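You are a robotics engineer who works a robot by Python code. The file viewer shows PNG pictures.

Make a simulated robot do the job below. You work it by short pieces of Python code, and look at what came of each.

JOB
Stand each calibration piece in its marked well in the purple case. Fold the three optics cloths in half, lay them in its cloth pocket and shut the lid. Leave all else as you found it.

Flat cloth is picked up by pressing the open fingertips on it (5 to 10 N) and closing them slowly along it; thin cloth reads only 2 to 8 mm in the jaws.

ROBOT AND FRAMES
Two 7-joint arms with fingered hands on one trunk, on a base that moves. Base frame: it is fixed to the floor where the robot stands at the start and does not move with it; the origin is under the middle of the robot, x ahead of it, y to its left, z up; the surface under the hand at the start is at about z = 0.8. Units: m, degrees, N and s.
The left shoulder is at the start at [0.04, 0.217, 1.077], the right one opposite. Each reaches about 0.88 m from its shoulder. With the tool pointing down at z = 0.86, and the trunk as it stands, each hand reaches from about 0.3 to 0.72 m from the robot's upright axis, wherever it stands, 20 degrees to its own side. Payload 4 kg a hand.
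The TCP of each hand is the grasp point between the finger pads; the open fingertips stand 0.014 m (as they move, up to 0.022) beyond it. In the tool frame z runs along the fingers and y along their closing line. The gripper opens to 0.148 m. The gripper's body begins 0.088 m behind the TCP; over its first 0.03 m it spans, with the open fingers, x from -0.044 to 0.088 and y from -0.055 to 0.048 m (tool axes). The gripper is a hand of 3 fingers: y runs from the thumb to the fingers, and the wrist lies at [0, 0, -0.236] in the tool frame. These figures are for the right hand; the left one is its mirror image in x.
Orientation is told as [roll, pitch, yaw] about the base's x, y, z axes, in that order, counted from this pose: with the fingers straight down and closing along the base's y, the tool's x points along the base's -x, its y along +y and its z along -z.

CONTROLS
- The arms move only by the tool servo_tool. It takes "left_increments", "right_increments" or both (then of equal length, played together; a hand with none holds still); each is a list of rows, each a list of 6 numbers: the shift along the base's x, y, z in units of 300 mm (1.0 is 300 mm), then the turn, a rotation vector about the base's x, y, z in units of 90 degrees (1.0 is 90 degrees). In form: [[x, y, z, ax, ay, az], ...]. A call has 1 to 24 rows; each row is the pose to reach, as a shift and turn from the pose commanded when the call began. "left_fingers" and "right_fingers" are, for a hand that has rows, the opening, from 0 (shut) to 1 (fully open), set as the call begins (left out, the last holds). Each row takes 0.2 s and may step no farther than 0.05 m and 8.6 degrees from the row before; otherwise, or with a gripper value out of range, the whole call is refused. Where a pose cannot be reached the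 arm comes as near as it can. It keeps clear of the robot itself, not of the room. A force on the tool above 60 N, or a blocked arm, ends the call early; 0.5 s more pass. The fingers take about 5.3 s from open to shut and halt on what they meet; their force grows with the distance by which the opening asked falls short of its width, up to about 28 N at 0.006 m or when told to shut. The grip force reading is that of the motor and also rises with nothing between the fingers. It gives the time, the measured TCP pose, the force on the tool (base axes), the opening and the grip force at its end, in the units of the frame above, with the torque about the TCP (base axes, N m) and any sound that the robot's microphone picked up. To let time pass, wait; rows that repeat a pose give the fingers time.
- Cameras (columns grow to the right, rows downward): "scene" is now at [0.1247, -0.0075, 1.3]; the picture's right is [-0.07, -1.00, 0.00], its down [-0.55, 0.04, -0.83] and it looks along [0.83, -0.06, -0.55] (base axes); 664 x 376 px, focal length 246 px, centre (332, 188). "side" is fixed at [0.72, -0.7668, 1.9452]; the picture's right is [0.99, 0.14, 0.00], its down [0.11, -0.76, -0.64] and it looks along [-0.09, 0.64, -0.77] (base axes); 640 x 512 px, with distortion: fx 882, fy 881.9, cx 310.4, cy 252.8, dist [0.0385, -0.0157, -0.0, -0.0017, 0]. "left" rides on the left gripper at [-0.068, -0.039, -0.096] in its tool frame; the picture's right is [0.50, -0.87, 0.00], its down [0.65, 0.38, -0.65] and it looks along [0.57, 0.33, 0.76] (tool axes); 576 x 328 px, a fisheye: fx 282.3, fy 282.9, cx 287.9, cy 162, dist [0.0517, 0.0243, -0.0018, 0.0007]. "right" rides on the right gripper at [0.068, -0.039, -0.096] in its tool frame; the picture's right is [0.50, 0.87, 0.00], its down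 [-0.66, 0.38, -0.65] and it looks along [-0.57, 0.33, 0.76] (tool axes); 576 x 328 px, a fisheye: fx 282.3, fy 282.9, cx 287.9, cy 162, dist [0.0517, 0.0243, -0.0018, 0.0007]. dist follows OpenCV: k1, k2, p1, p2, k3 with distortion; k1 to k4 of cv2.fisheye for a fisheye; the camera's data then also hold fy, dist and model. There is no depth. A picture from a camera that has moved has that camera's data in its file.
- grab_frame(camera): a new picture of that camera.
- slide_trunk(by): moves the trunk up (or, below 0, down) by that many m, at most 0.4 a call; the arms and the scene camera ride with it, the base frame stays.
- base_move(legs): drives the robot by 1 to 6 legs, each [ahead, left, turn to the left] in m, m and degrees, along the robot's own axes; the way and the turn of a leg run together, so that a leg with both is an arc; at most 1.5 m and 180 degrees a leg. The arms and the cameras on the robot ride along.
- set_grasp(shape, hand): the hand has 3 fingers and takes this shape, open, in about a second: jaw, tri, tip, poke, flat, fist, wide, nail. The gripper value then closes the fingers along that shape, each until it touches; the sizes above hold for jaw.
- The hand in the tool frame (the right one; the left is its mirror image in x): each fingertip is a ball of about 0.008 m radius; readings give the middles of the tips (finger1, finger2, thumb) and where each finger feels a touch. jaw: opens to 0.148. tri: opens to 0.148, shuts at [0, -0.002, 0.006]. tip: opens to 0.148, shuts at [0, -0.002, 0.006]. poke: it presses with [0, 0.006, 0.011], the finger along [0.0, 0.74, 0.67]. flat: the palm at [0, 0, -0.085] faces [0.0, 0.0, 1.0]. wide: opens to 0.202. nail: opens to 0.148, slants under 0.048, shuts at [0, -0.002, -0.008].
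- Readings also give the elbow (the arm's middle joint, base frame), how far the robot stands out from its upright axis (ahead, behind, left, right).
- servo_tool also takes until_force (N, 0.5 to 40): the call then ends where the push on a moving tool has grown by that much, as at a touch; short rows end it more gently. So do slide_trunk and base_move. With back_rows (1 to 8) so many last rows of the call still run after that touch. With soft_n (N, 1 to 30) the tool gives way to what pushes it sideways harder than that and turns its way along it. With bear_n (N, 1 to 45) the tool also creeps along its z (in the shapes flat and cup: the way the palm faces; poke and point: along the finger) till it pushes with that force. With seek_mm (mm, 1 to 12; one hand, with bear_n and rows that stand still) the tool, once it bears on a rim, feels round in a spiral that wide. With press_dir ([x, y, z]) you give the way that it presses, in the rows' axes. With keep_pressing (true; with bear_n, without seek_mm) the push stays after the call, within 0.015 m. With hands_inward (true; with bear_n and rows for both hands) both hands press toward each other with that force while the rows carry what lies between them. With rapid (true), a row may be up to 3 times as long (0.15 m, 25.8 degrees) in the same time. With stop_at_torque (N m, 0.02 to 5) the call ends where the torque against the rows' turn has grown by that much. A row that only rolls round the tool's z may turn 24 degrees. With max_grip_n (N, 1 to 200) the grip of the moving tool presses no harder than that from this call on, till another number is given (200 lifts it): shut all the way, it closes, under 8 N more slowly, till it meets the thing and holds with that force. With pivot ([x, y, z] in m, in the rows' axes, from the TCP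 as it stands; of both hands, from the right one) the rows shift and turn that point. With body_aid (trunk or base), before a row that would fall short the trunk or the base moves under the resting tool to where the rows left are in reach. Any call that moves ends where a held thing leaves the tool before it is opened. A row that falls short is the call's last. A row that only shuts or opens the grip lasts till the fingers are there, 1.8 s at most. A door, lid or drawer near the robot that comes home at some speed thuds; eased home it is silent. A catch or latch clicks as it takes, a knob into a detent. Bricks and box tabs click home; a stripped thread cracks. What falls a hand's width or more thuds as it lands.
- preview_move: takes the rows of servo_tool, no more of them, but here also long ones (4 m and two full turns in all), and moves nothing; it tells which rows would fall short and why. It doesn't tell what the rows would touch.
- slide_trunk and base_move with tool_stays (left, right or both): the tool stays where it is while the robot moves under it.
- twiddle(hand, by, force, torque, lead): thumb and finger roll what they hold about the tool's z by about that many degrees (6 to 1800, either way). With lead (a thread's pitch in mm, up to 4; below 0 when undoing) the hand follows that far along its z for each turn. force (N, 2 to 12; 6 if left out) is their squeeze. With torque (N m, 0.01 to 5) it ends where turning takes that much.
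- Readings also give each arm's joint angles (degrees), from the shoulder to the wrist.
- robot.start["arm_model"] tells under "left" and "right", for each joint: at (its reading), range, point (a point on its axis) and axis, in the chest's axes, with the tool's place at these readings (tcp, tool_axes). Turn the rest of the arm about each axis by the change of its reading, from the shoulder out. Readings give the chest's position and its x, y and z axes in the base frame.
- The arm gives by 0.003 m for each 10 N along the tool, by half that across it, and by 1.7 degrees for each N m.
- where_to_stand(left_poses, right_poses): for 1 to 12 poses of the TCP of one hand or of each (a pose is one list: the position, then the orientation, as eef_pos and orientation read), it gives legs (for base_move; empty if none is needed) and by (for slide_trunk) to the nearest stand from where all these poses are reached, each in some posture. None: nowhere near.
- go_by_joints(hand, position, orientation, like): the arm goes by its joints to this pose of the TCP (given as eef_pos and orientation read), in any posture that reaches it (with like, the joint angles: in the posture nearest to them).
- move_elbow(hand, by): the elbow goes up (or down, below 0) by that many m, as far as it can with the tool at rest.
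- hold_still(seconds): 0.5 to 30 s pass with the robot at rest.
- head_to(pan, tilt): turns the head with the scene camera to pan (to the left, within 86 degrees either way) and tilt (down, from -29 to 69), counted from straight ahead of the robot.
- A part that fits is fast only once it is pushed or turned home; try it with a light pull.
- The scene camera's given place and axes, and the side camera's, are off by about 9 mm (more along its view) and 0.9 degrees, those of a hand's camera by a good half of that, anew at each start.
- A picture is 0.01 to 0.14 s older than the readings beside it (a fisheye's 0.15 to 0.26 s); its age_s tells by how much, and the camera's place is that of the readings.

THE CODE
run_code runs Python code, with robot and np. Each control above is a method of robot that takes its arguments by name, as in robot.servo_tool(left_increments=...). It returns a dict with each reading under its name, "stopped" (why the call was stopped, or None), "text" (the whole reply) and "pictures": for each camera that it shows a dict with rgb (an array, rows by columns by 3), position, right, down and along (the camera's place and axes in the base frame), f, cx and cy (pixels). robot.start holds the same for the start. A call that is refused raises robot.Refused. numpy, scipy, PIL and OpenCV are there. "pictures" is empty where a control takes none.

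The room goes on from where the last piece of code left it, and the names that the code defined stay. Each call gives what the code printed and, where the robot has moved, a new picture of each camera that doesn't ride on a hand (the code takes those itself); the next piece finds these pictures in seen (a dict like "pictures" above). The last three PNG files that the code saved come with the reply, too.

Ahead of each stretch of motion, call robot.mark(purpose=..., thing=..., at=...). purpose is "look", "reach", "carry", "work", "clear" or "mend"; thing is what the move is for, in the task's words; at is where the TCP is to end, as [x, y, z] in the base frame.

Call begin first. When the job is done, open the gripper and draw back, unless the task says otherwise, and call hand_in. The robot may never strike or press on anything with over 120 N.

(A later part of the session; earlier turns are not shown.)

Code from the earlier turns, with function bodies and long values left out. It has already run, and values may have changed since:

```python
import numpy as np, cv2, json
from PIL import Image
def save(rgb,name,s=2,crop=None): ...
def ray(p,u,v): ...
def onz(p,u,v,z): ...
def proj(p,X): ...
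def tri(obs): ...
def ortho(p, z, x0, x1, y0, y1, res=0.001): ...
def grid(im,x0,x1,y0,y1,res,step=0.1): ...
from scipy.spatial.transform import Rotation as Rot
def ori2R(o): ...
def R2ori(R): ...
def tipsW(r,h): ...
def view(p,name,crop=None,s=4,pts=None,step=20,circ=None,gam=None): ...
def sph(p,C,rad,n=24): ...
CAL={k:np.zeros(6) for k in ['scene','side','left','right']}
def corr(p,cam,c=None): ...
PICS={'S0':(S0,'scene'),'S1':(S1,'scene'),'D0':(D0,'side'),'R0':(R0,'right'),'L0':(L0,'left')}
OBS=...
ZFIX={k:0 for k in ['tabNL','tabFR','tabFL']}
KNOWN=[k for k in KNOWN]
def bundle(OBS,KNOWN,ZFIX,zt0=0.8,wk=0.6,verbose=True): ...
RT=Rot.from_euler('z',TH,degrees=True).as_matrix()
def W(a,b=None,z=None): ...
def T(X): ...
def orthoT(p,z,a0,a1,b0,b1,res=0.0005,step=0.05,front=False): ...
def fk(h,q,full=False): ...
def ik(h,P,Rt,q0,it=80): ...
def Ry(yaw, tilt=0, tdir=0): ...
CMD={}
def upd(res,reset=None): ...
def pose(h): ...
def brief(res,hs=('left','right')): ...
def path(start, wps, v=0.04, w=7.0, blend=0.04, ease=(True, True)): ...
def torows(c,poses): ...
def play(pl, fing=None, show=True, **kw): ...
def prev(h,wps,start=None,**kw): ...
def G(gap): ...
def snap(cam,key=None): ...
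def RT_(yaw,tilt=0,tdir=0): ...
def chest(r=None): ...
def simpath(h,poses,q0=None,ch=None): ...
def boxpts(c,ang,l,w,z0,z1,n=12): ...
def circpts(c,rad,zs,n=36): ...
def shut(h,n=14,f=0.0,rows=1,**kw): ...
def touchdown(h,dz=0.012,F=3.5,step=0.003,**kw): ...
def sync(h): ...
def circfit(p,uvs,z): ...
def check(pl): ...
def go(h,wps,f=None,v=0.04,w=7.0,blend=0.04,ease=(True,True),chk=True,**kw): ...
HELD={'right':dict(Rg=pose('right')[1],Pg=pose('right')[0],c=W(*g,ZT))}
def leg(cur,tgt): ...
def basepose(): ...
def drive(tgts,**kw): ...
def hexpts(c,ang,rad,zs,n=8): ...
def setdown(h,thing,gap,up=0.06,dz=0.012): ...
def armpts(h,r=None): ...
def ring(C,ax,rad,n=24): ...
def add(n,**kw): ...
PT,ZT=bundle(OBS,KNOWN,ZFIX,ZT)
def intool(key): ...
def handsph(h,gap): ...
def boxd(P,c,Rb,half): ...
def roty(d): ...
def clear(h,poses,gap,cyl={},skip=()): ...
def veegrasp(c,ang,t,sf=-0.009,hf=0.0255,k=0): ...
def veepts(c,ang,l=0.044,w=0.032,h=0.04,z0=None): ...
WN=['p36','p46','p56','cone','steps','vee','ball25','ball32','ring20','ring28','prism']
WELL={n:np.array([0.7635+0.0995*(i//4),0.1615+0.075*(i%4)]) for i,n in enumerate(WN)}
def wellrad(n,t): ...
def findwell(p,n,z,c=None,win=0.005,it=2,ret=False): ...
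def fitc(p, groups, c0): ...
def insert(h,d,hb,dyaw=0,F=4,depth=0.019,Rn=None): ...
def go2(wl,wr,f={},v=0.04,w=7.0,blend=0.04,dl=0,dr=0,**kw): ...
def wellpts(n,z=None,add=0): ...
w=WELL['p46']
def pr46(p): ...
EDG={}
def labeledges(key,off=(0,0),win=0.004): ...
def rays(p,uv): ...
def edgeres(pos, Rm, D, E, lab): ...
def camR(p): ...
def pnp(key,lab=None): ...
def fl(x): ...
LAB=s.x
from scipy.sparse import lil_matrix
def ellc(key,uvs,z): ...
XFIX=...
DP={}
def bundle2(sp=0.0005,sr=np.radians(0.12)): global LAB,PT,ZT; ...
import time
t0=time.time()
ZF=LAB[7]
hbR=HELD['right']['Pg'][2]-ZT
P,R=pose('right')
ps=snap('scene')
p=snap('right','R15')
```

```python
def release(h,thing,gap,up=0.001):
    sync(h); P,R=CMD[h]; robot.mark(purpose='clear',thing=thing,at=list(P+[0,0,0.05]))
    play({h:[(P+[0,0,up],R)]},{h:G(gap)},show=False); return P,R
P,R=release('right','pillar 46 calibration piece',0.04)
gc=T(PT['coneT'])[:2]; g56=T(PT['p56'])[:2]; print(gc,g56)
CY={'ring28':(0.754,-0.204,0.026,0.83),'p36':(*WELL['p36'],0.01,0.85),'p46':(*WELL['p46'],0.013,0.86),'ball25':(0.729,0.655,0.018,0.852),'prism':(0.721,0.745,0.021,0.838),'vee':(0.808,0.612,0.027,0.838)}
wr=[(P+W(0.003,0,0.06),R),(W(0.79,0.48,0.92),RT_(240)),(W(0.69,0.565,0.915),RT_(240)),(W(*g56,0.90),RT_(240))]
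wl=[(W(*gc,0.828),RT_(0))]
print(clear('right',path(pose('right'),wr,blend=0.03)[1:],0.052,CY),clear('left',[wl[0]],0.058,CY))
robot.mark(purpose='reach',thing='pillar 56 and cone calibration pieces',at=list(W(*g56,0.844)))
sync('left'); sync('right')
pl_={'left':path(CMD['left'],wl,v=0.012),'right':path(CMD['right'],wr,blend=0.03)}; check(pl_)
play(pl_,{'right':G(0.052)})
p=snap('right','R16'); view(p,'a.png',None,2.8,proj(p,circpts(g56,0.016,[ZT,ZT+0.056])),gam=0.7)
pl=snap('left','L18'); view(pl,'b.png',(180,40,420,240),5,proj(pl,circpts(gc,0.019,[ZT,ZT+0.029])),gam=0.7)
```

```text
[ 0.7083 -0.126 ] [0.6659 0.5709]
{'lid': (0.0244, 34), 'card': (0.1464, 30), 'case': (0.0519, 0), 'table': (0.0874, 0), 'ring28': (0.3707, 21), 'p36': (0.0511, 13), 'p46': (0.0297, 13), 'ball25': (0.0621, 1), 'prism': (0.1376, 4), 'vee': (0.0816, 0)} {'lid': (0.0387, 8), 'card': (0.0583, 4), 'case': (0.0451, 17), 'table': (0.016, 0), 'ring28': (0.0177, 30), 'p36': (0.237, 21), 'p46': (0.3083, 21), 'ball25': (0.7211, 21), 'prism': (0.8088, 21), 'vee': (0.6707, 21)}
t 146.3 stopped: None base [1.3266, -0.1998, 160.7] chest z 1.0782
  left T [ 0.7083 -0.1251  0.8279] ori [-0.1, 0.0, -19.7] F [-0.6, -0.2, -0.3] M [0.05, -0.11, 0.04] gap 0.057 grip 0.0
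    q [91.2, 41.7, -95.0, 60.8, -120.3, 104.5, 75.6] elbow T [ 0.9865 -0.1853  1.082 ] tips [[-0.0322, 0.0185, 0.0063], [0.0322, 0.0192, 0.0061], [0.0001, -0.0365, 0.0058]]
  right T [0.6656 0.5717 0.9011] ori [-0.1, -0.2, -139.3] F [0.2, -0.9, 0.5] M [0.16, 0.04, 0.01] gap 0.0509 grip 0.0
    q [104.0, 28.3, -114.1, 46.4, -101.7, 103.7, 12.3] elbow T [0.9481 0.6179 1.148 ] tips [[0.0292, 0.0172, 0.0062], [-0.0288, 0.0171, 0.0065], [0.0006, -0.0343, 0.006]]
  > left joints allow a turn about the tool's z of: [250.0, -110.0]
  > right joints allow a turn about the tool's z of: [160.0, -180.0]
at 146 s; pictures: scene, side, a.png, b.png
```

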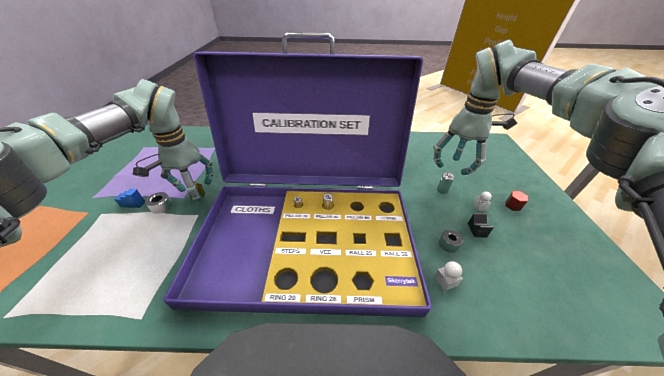

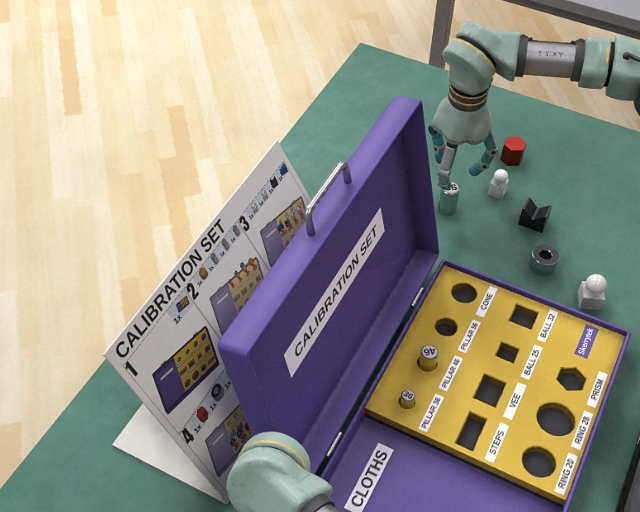

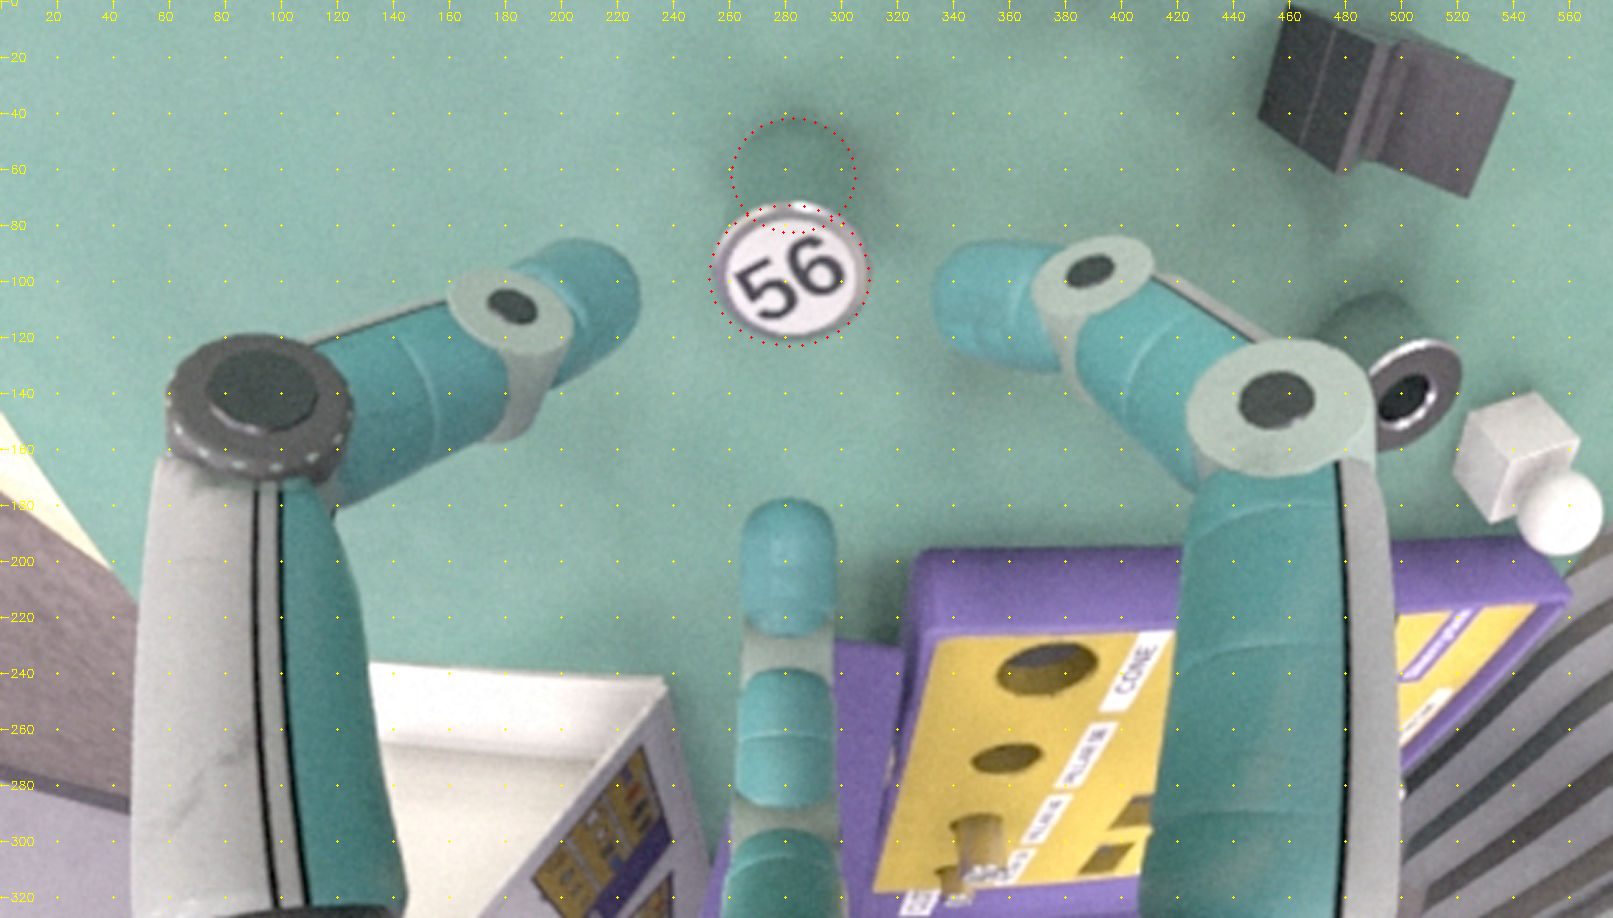

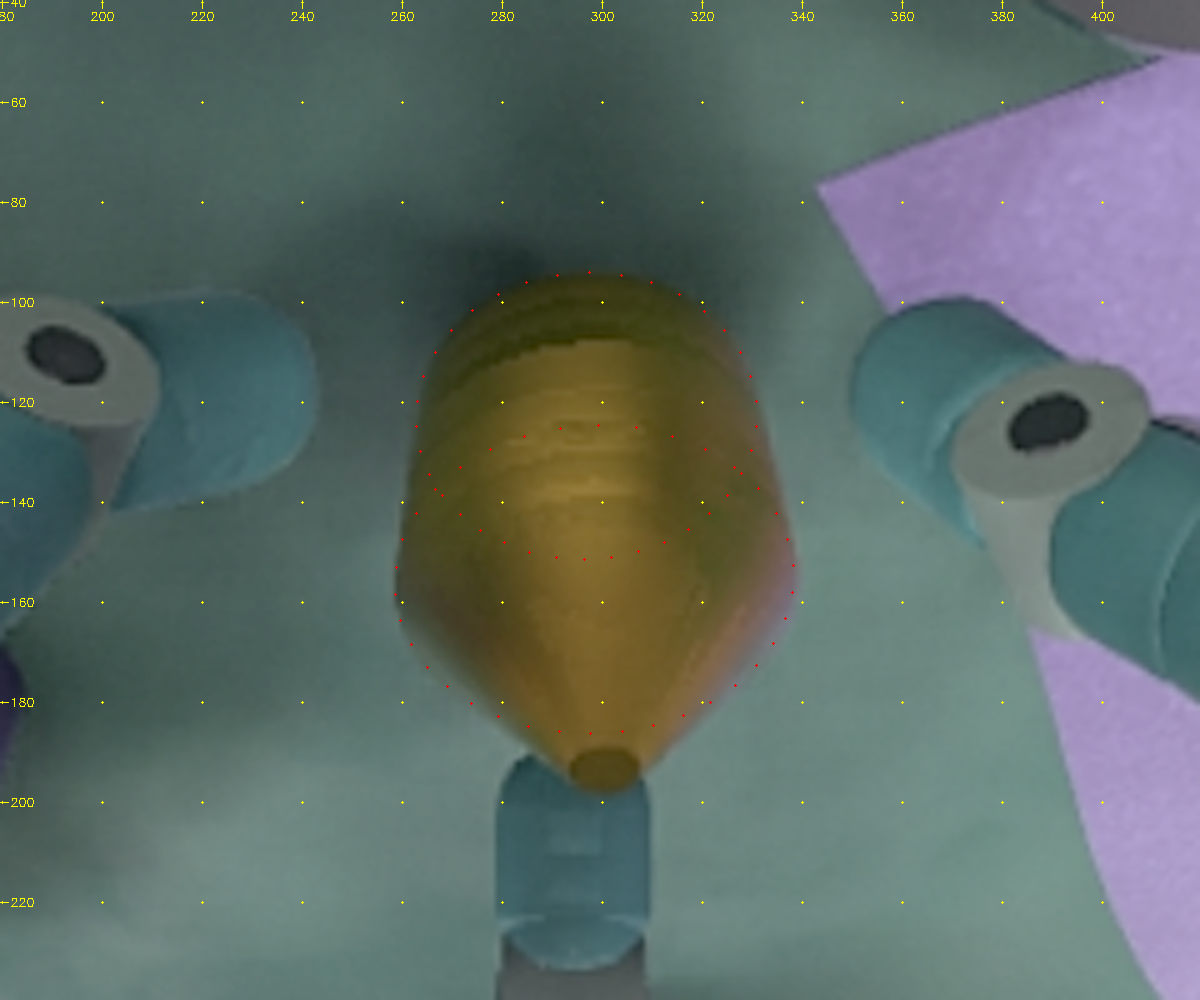

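```python
sync('left'); sync('right')
pl_={'left':[(W(*gc,0.8275),RT_(0))],'right':path(CMD['right'],[(W(g56[0]+0.0002,g56[1]+0.0008,0.8445),RT_(240))],v=0.02)}
play(pl_,show=False)
play({h:[CMD[h]]*2 for h in('left','right')},{'left':0,'right':0},max_grip_n=15)
HB={h:pose(h)[0][2]-ZT for h in('left','right')}; print(HB)
snap('left','L19'); snap('right','R17')
w=WELL['p56']; P,R=pose('right'); Pl,Rl=pose('left')
CY.pop('p56',None)
wr=[(P+[0,0,0.06],R),(W(0.78,0.50,0.91),R),(W(w[0]+0.005,w[1]+0.03,0.905),R),(W(w[0]-0.0005,w[1]+0.002,ZF+HB['right']+0.010),R)]
print(clear('right',path(pose('right'),wr,blend=0.03),0.032,CY))
robot.mark(purpose='carry',thing='pillar 56 calibration piece',at=list(W(*w,ZF+HB['right']-0.016)))
go('right',wr,blend=0.03)
p=snap('right','R18'); view(p,'b.png',(215,30,350,190),8,proj(p,circpts(w,0.017,[ZF])),step=10,gam=0.7)
view(PICS['L19'][0],'a.png',(180,40,420,240),5,gam=0.7)
```

```text
t 149.4 stopped: None base [1.3266, -0.1998, 160.7] chest z 1.0782
  left T [ 0.7084 -0.1267  0.8273] ori [-0.1, -0.1, -19.2] F [0.2, -1.4, 0.5] M [0.0, 0.04, 0.02] gap 0.0317 grip 14.7
    q [91.1, 41.7, -95.0, 60.6, -120.3, 104.6, 75.9] elbow T [ 0.9865 -0.1853  1.082 ] tips [[-0.0208, 0.012, 0.0068], [0.0212, 0.0121, 0.006], [-0.0006, -0.0235, 0.0065]]
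  right T [0.6666 0.5711 0.8428] ori [0.0, 0.0, -139.7] F [0.6, -0.6, 0.3] M [0.08, 0.01, 0.01] gap 0.0288 grip 15.4
    q [98.3, 29.3, -112.4, 48.4, -101.9, 97.2, 17.3] elbow T [0.9452 0.6233 1.116 ] tips [[0.0178, 0.0097, 0.006], [-0.0172, 0.0098, 0.0056], [-0.0001, -0.0214, 0.0053]]
  > left_mean force: [-0.01, -0.76, 0.37]
  > left_touch: [[-0.016, 0.01, 0.0059], [0.016, 0.0086, 0.0058], [0.0003, -0.0188, 0.0059]]
  > right_mean force: [0.17, -0.75, 0.34]
  > right_touch: [[0.0137, 0.0068, 0.0062], [-0.0142, 0.0077, 0.006], [0.0004, -0.0173, 0.0054]]
  > left joints allow a turn about the tool's z of: [250.0, -110.0]
  > right joints allow a turn about the tool's z of: [160.0, -180.0]
{'left': np.float64(0.029772324307591358), 'right': np.float64(0.045272324307591316)}
{'lid': (0.0201, 34), 'card': (0.14, 30), 'case': (0.0367, 0), 'table': (0.0493, 0), 'ring28': (0.4367, 21), 'p36': (0.0991, 17), 'p46': (0.0302, 16), 'ball25': (0.0438, 4), 'prism': (0.1268, 5), 'vee': (0.0767, 4)}
t 153.2 stopped: None base [1.3266, -0.1998, 160.7] chest z 1.0778
  right T [0.7649 0.3144 0.885 ] ori [0.0, 0.0, -139.7] F [-0.1, -0.7, -3.1] M [0.14, -0.01, 0.02] gap 0.0288 grip 14.7
    q [104.3, 16.7, -105.5, 81.4, -104.4, 97.1, 62.7] elbow T [0.927  0.5457 1.159 ] tips [[0.0178, 0.0097, 0.006], [-0.0172, 0.0098, 0.0056], [-0.0001, -0.0214, 0.0053]]
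  > left_touch: [[-0.0164, 0.0098, 0.0062], [0.0167, 0.009, 0.0061], [-0.0001, -0.0193, 0.0061]]
  > right_touch: [[0.0139, 0.0065, 0.0065], [-0.0135, 0.0077, 0.0061], [-0.0002, -0.0167, 0.0054]]
  > right joints allow a turn about the tool's z of: [140.0, -230.0]
at 153 s; pictures: scene, side, b.png, a.png
```

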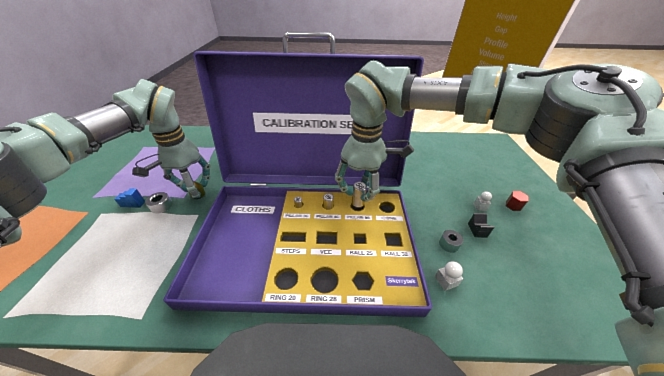

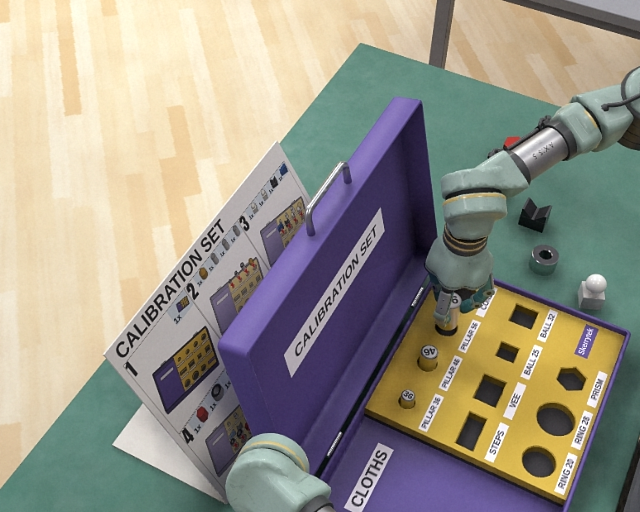

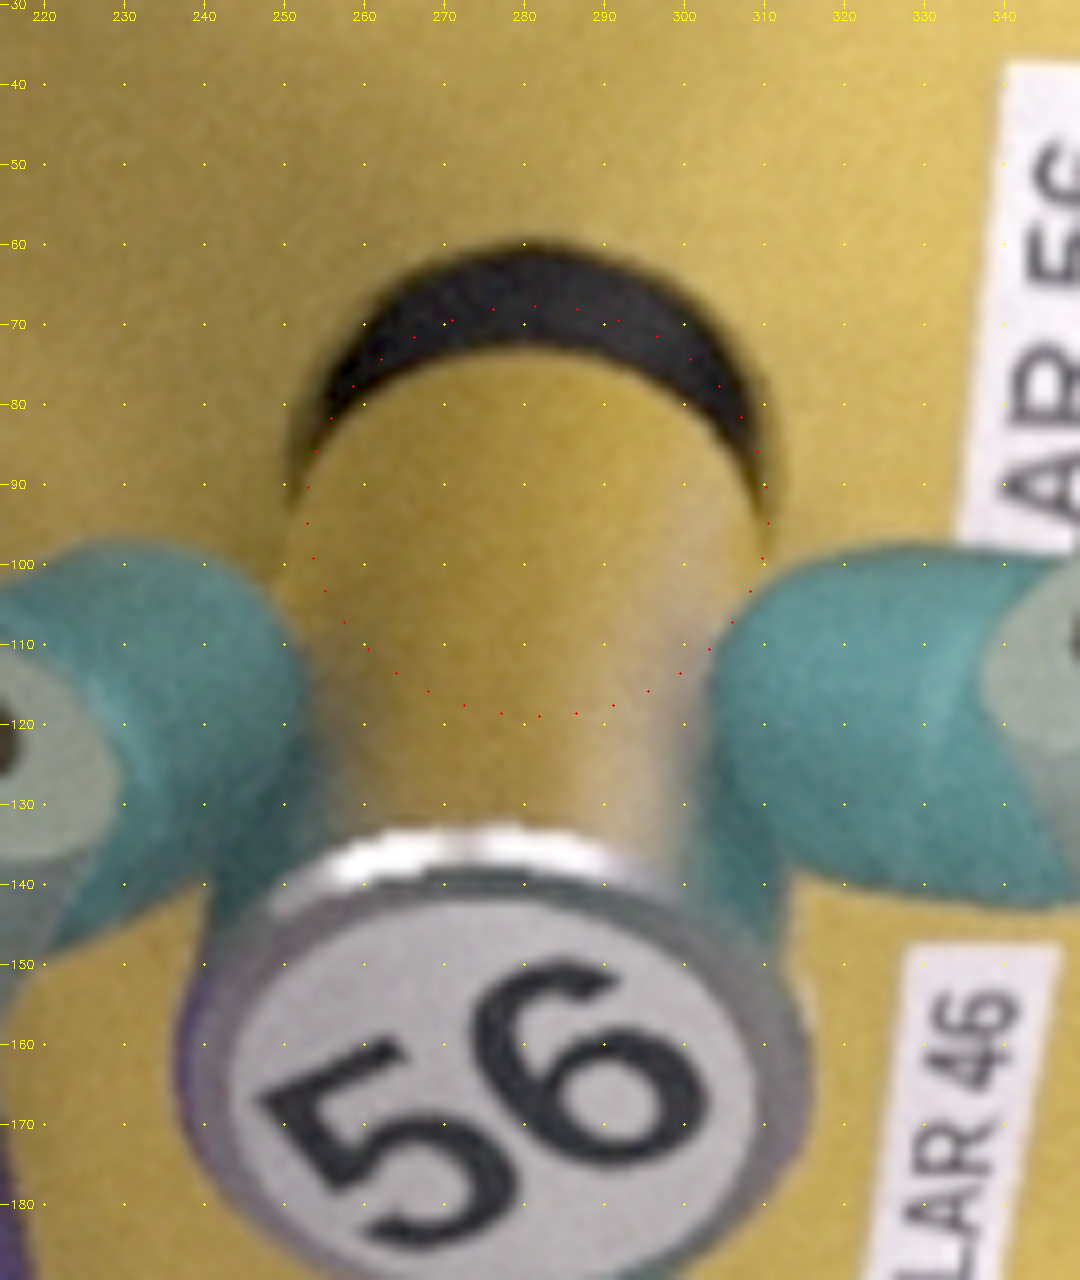

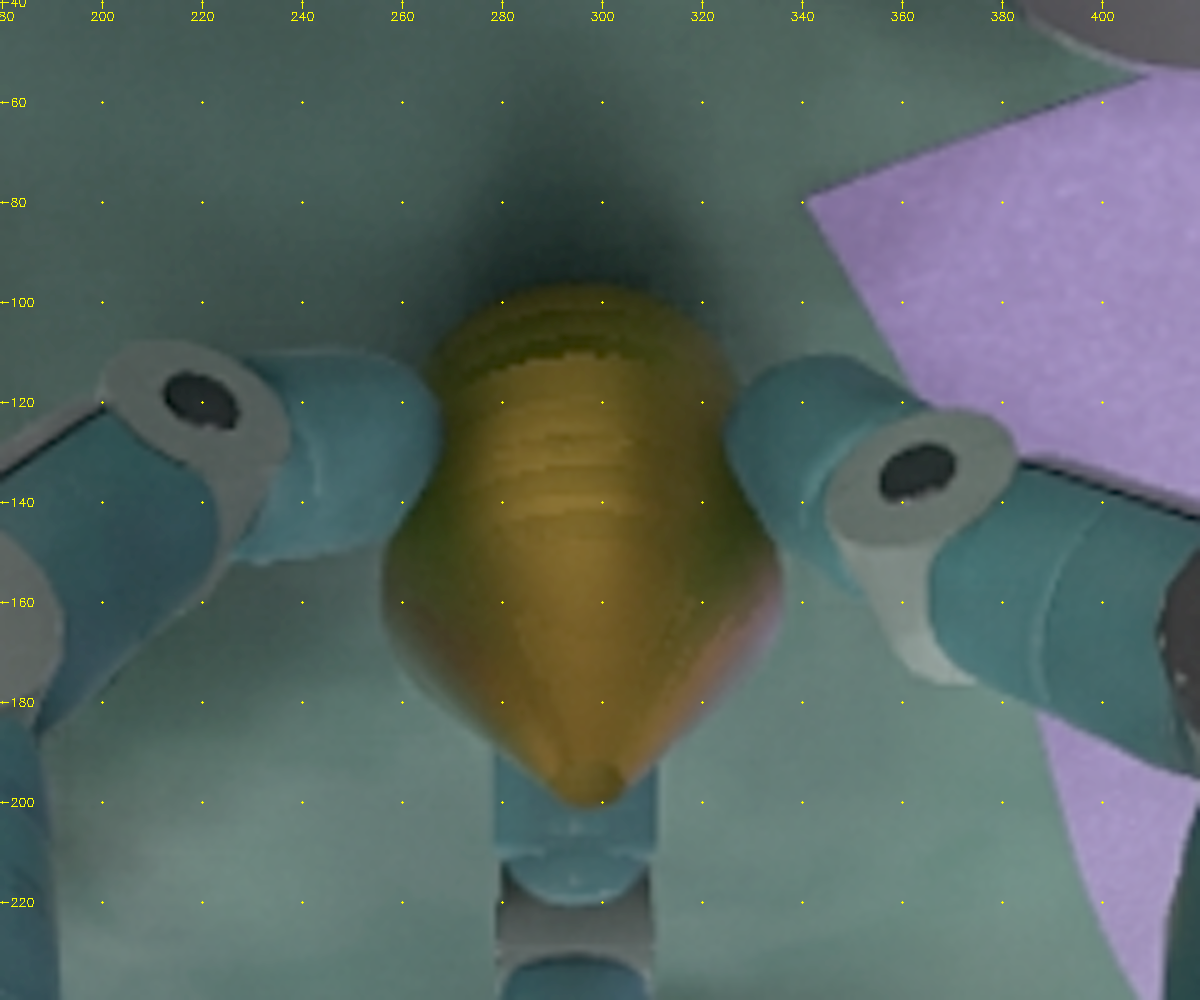

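```python
P=T(pose('right')[0]); hb=HB['right']
cw=fitc(p,[([(281,59.7),(267,64),(257,75),(296,64),(306,74),(310,86)],ZF-0.0015,0.017),([(249.7,87),(312.7,88)],ZF,0.0185)],w); print('well',cw)
cb=fitc(p,[([(280,72.7),(267,75.3),(256.5,82),(252,91),(294,75.7),(304,83),(309,92)],P[2]-hb,0.016)],w); print('foot',cb)
ct=fitc(p,[([(275,133),(236,164),(316.3,165),(247,143),(303,143)],P[2]-hb+0.055,0.016)],w); print('top',ct,'tcp',P)
labeledges('R18',(0,-6)); c,e=pnp('R18'); q=corr(PICS['R18'][0],'right',c); print(T(q['position']-p['position'])*1000,np.degrees(c[3:]-CAL['right'][3:]),e)
```

```text
well (array([0.7654, 0.316 ]), array([ 0.53, -0.02, -0.79,  0.11, -0.32, -0.23, -0.04, -0.27]))
foot (array([0.765, 0.315]), array([-0.23, -0.14,  0.37,  0.15, -0.11,  0.14,  0.32]))
top (array([0.7643, 0.3145]), array([ 0.34, -0.04,  0.06, -0.15, -0.3 ])) tcp [0.7649 0.3144 0.885 ]
[-1.6857 -2.2109 -1.2276] [0.0249 0.5664 0.314 ] 0.08758654946110589
at 153 s; pictures: none, as the robot has not moved
```

```python
insert('right',(0.0003,0.0006),hb,depth=0.019)
p=snap('right','R19'); view(p,'b.png',(215,40,350,190),6,step=10,gam=0.7)
pl=corr(PICS['L11'][0],'left'); p7=corr(PICS['L7'][0],'left')
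print('ball25s',T(PT['ball25s']),'ball32',T(PT['ball32']),'ring20',T(PT['ring20']))
for uv in [(290,79.5),(324,101.5),(266,113.5)]: print('foot',T(onz(p7,*uv,ZT)))
for h_ in (0.026,0.028,0.03): print(h_,[T(onz(p7,*uv,ZT+h_))[:2] for uv in [(291,103.5),(332,129),(263,141.5)]])
```

```text
t 155.3 stopped: None base [1.3266, -0.1998, 160.7] chest z 1.0778
  right T [0.7654 0.3148 0.8569] ori [0.0, 0.0, -139.7] F [0.8, -1.1, -0.3] M [0.14, 0.02, 0.02] gap 0.0285 grip 14.3
    q [101.5, 16.8, -106.0, 82.0, -105.8, 94.5, 64.6] elbow T [0.9235 0.5466 1.142 ] tips [[0.0176, 0.0087, 0.0064], [-0.0172, 0.0098, 0.0056], [-0.0001, -0.0214, 0.0053]]
  > left_touch: [[-0.0161, 0.0096, 0.0056], [0.0165, 0.0093, 0.006], [0.0015, -0.019, 0.006]]
  > right_touch: [[0.0141, 0.0066, 0.0062], [-0.0137, 0.0069, 0.0059], [0.0004, -0.0171, 0.0047]]
  > right joints allow a turn about the tool's z of: [110.0, -230.0]
foot below foam top: 0.0173
ball25s [0.7306 0.652  0.8403] ball32 [0.9457 0.4912 0.8438] ring20 [0.855  0.5262 0.8261]
foot [0.7412 0.6391 0.7975]
foot [0.7168 0.6413 0.7975]
foot [0.7427 0.6656 0.7975]
0.026 [array([0.7404, 0.64  ]), array([0.7144, 0.6423]), array([0.7419, 0.6672])]
0.028 [array([0.741, 0.639]), array([0.7154, 0.6413]), array([0.7425, 0.6658])]
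0.03 [array([0.7415, 0.6381]), array([0.7164, 0.6403]), array([0.743 , 0.6644])]
at 155 s; pictures: scene, side, b.png
```

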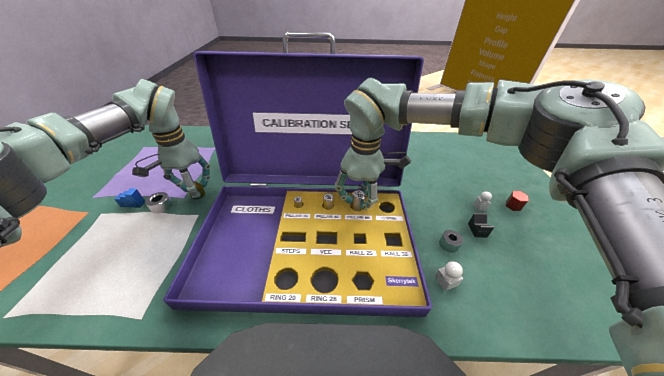

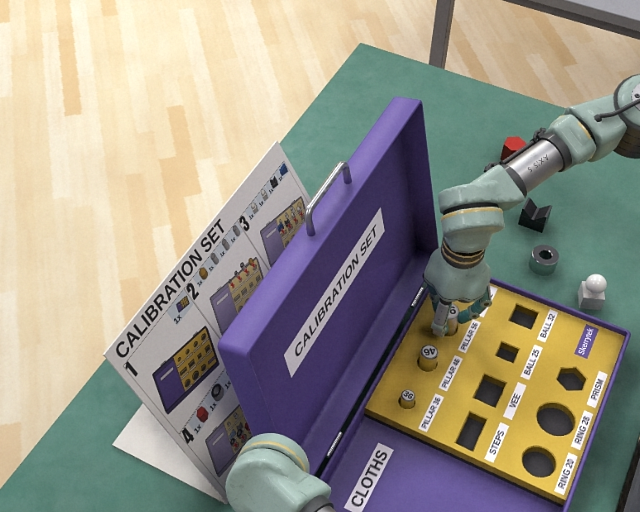

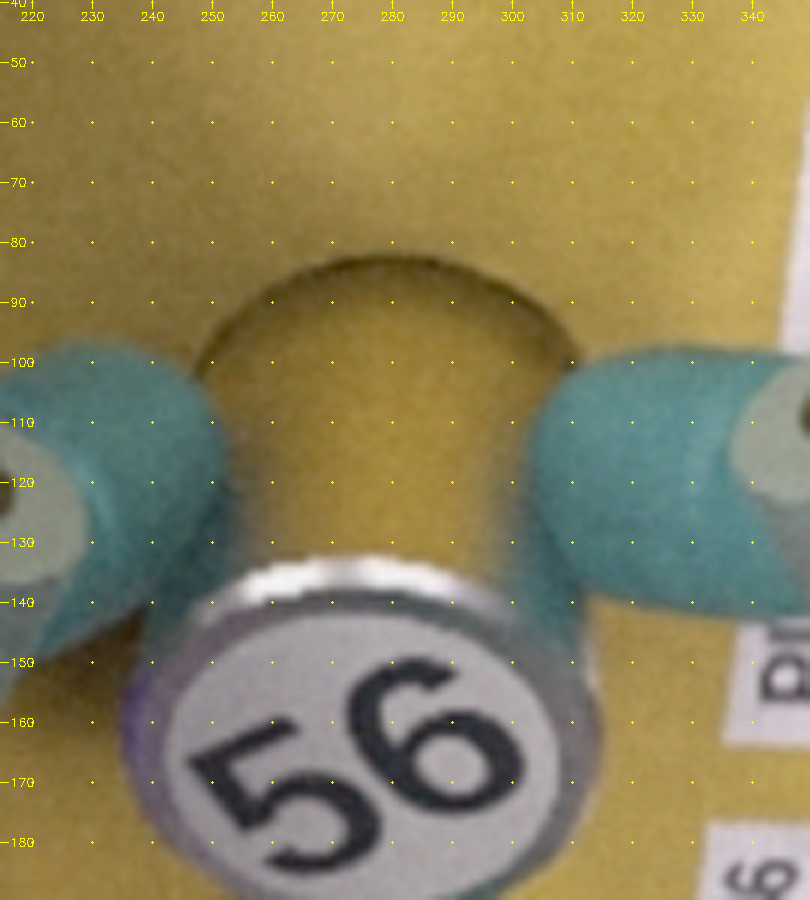

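```python
P,R=release('right','pillar 56 calibration piece',0.046)
CY['p56']=(*WELL['p56'],0.016,0.87)
gb=np.array([0.7303,0.6528])
wr=[(P+W(0.003,0,0.06),R),(W(0.77,0.52,0.92),RT_(240)),(W(gb[0],gb[1]-0.01,0.915),RT_(240)),(W(*gb,0.895),RT_(240))]
Pl,Rl=pose('left'); w=WELL['cone']; Rl2=Rot.from_euler('z',-30,degrees=True).as_matrix()@Rl
wl=[(Pl+W(0.004,0,0.06),Rl),(W(0.83,-0.03,0.91),Rl),(W(0.83,0.33,0.915),Rl2),(W(w[0]+0.003,w[1],0.905),Rl2),(W(w[0],w[1]+0.001,ZF+HB['left']+0.010),Rl2)]
print(clear('right',path(pose('right'),wr,blend=0.03)[1:],0.046,CY),clear('left',path(pose('left'),wl,blend=0.03),0.038,CY))
robot.mark(purpose='carry',thing='cone calibration piece',at=list(W(*w,ZF+HB['left']-0.016)))
go2(wl,wr,{'right':G(0.046)},blend=0.03)
p=snap('left','L20'); view(p,'b.png',(225,50,370,210),8,proj(p,circpts(w,0.020,[ZF])),step=10,gam=0.7)
pr=snap('right','R20'); view(pr,'a.png',(200,30,360,160),8,np.vstack([proj(pr,boxpts(gb,-4,0.026,0.026,ZT,ZT+0.029)),sph(pr,W(*gb,0.840),0.0125)]),step=10,gam=1.0)
```

```text
{'lid': (0.0248, 34), 'card': (0.1509, 30), 'case': (0.0618, 0), 'table': (0.083, 0), 'ring28': (0.4469, 21), 'p36': (0.1134, 17), 'p46': (0.0507, 13), 'ball25': (0.03, 26), 'prism': (0.0685, 26), 'vee': (0.0621, 0), 'p56': (0.0252, 13)} {'lid': (0.0193, 8), 'card': (0.0749, 4), 'case': (0.0212, 0), 'table': (0.035, 0), 'ring28': (0.0296, 29), 'p36': (0.0584, 0), 'p46': (0.0501, 0), 'ball25': (0.1971, 8), 'prism': (0.285, 8), 'vee': (0.1637, 5), 'p56': (0.0184, 30)}
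rows 19 least hand distance 0.268
t 161.4 stopped: None base [1.3266, -0.1998, 160.7] chest z 1.0778
  left T [0.7655 0.3881 0.8695] ori [0.0, 0.1, -49.2] F [-0.7, -0.1, -3.0] M [0.02, -0.11, 0.03] gap 0.0317 grip 15.2
    q [95.0, -14.7, -93.6, 46.6, -118.2, 108.6, 86.4] elbow T [0.933  0.1575 1.107 ] tips [[-0.0207, 0.0111, 0.0068], [0.0206, 0.0106, 0.005], [-0.0006, -0.0235, 0.0065]]
  right T [0.7306 0.6523 0.8942] ori [0.4, 0.1, -139.3] F [-0.1, -0.2, -0.2] M [0.04, 0.01, 0.0] gap 0.0458 grip 0.1
    q [108.8, 44.9, -116.4, 66.4, -103.9, 101.1, 16.3] elbow T [1.0084 0.7082 1.156 ] tips [[0.0272, 0.0152, 0.0057], [-0.0272, 0.0158, 0.0063], [-0.0005, -0.0317, 0.0057]]
  > left_touch: [[-0.0165, 0.0094, 0.0056], [0.0172, 0.0085, 0.0052], [0.0004, -0.0189, 0.0061]]
  > left joints allow a turn about the tool's z of: [260.0, -90.0]
  > right joints allow a turn about the tool's z of: [160.0, -180.0]
at 161 s; pictures: scene, side, b.png, a.png
```

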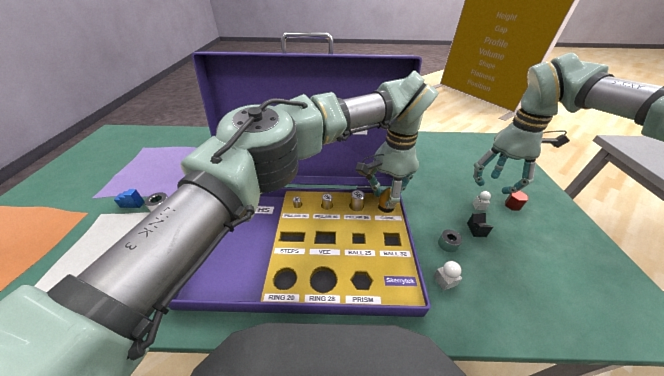

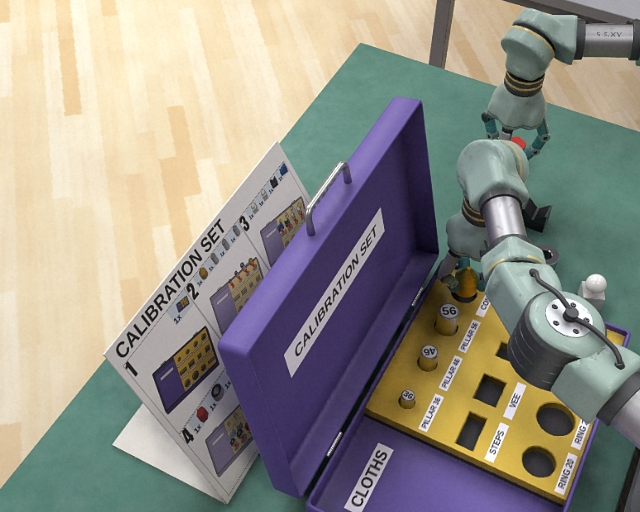

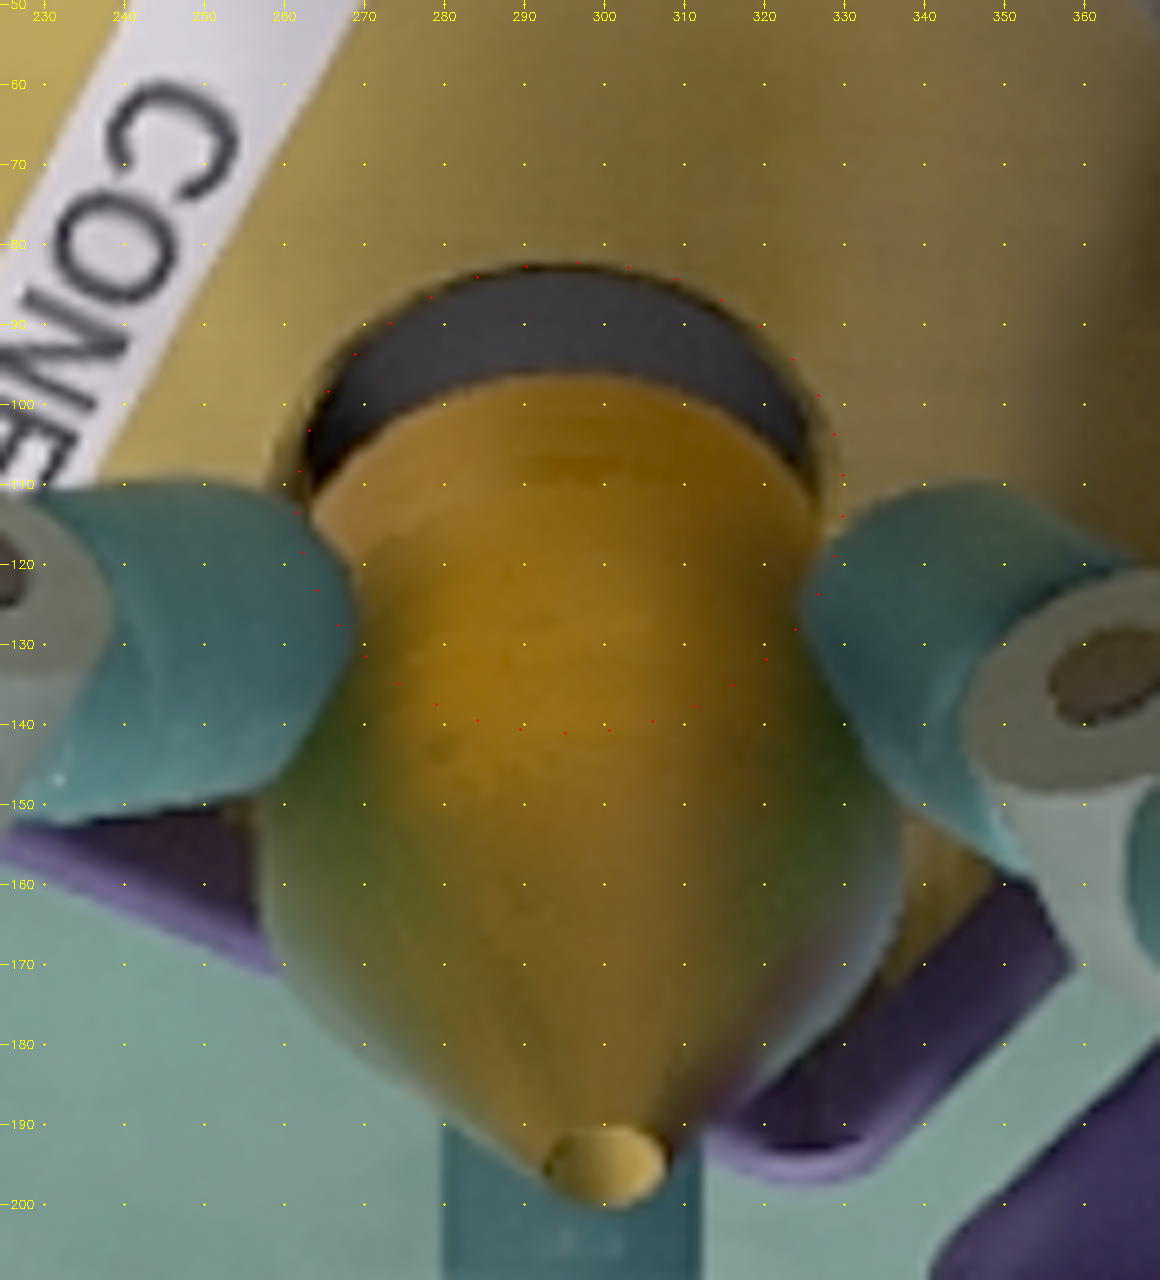

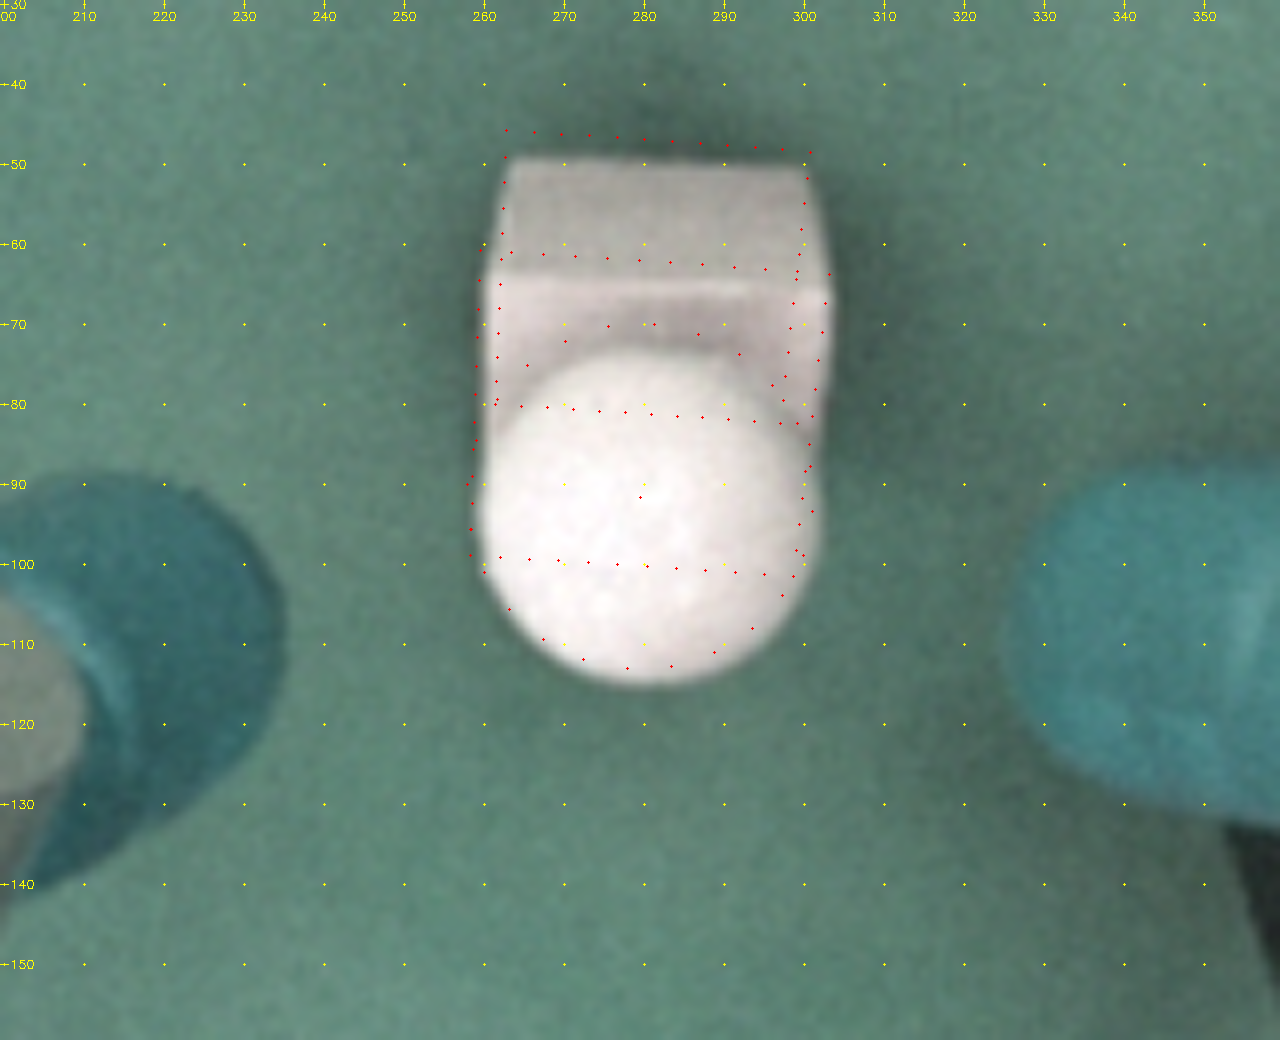

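```python
P=T(pose('left')[0]); hb=HB['left']
cw=fitc(p,[([(295,82.5),(280,85.3),(268,94),(262.7,104),(310,85),(320,92.5),(325.5,103)],ZF-0.0015,0.020),([(258.5,110),(329,110)],ZF,0.0215)],w); print('well',cw)
cb=fitc(p,[([(296,96),(281,98.7),(270,105),(263.5,114),(310,98.7),(320,105),(326,114)],P[2]-hb,0.019)],w); print('foot',cb,'tcp',P)
d=cw[0]-cb[0]; print(d)
if np.linalg.norm(d)<0.003:
    insert('left',d,hb,depth=0.018)
    p=snap('left','L21'); view(p,'b.png',(225,50,370,210),6,step=10,gam=0.7)
print(T(onz(pr,280.7,93.8,0.840)),T(onz(pr,263,49,ZT)),T(onz(pr,300.3,50,ZT)))
```

```text
well (array([0.7662, 0.3885]), array([ 0.11,  0.09, -0.19, -0.6 ,  0.52,  0.14, -0.53, -0.46, -0.97]))
foot (array([0.7656, 0.3892]), array([ 0.02, -0.07,  0.07, -0.14,  0.11,  0.09, -0.24])) tcp [0.7655 0.3881 0.8695]
[ 0.0006 -0.0007]
t 163.8 stopped: stopped in row 9 (left hand): the force on the tool changed by as much as was asked; the commanded pose now lies on the row's line, as far along as the tool got base [1.3266, -0.1998, 160.7] chest z 1.0778
  left T [0.7664 0.3877 0.8445] ori [0.0, 0.1, -49.2] F [-0.4, 2.5, -3.3] M [0.02, -0.12, 0.05] gap 0.032 grip 15.4
    q [92.4, -14.3, -94.1, 47.7, -119.0, 106.3, 88.2] elbow T [0.9317 0.1549 1.091 ] tips [[-0.0196, 0.0122, 0.0049], [0.0206, 0.0106, 0.005], [-0.0006, -0.0235, 0.0065]]
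  > left_touch: [[-0.0158, 0.0092, 0.0056], [0.0175, 0.0089, 0.0055], [0.0011, -0.0186, 0.0055]]
  > left joints allow a turn about the tool's z of: [260.0, -90.0]
  > stopped in row 9 (left hand): the force on the tool changed by as much as was asked; the commanded pose now lies on the row's line, as far along as the tool got
foot below foam top: 0.0142
[0.731  0.6514 0.84  ] [0.7183 0.6644 0.7975] [0.7439 0.6638 0.7975]
at 164 s; pictures: scene, side, b.png
```

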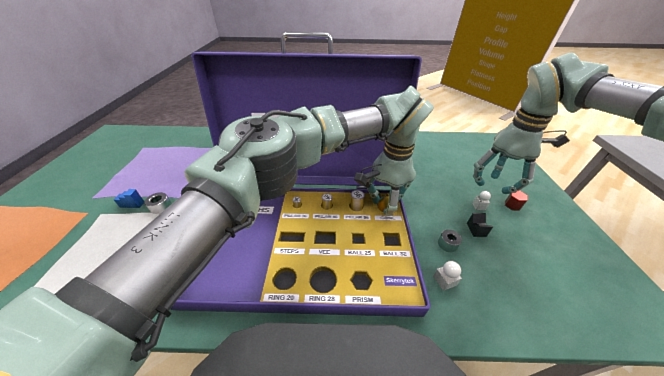

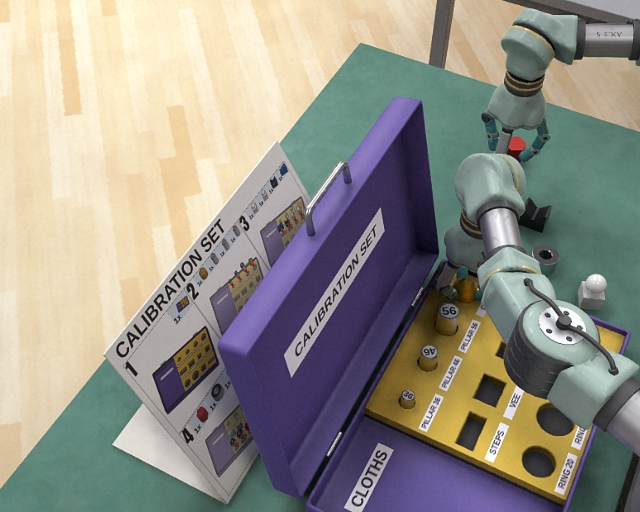

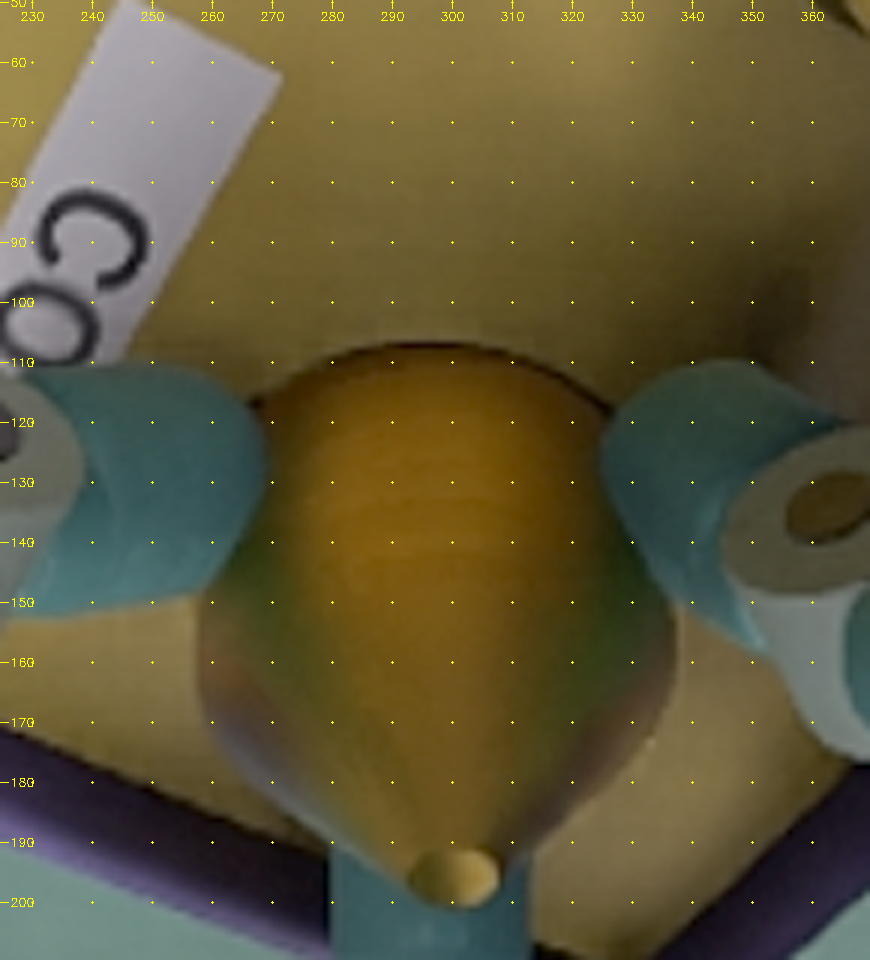

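```python
def cardortho(key,res=0.00025):
    p=corr(*PICS[key]); TL=T(PT['cardTR']); TRt=T(PT['cardTL']); dn=np.array([0.6072,0.34,0.80])-TRt; dn/=np.linalg.norm(dn)
    xs=np.arange(0,0.22,res); ys=np.arange(0.14,0.30,res); X,Y=np.meshgrid(xs,ys)
    P=TL+X.reshape(-1,1)*np.array([0,1,0])+Y.reshape(-1,1)*dn; uv=proj(p,P@RT.T).astype(np.float32)
    return cv2.remap(p['rgb'],uv[:,0].reshape(X.shape),uv[:,1].reshape(X.shape),cv2.INTER_CUBIC)
o=np.hstack([cardortho('L17'),cardortho('L18')]); Image.fromarray((255*(o/255.)**0.55).astype(np.uint8)).save('a.png')
p4=corr(PICS['R4'][0],'right')
for uv,z in [((268,87),0),((264,120.5),0.032),((239.5,161.5),0.032),((343,232.7),0.048),((378.3,203),0.048)]: print(T(onz(p4,*uv,ZT+z)))
```

```text
[ 0.7381 -0.3101  0.7975]
[ 0.7363 -0.3107  0.8295]
[ 0.7595 -0.3104  0.8295]
[ 0.7616 -0.2566  0.8455]
[ 0.738  -0.2566  0.8455]
at 164 s; pictures: a.png
```

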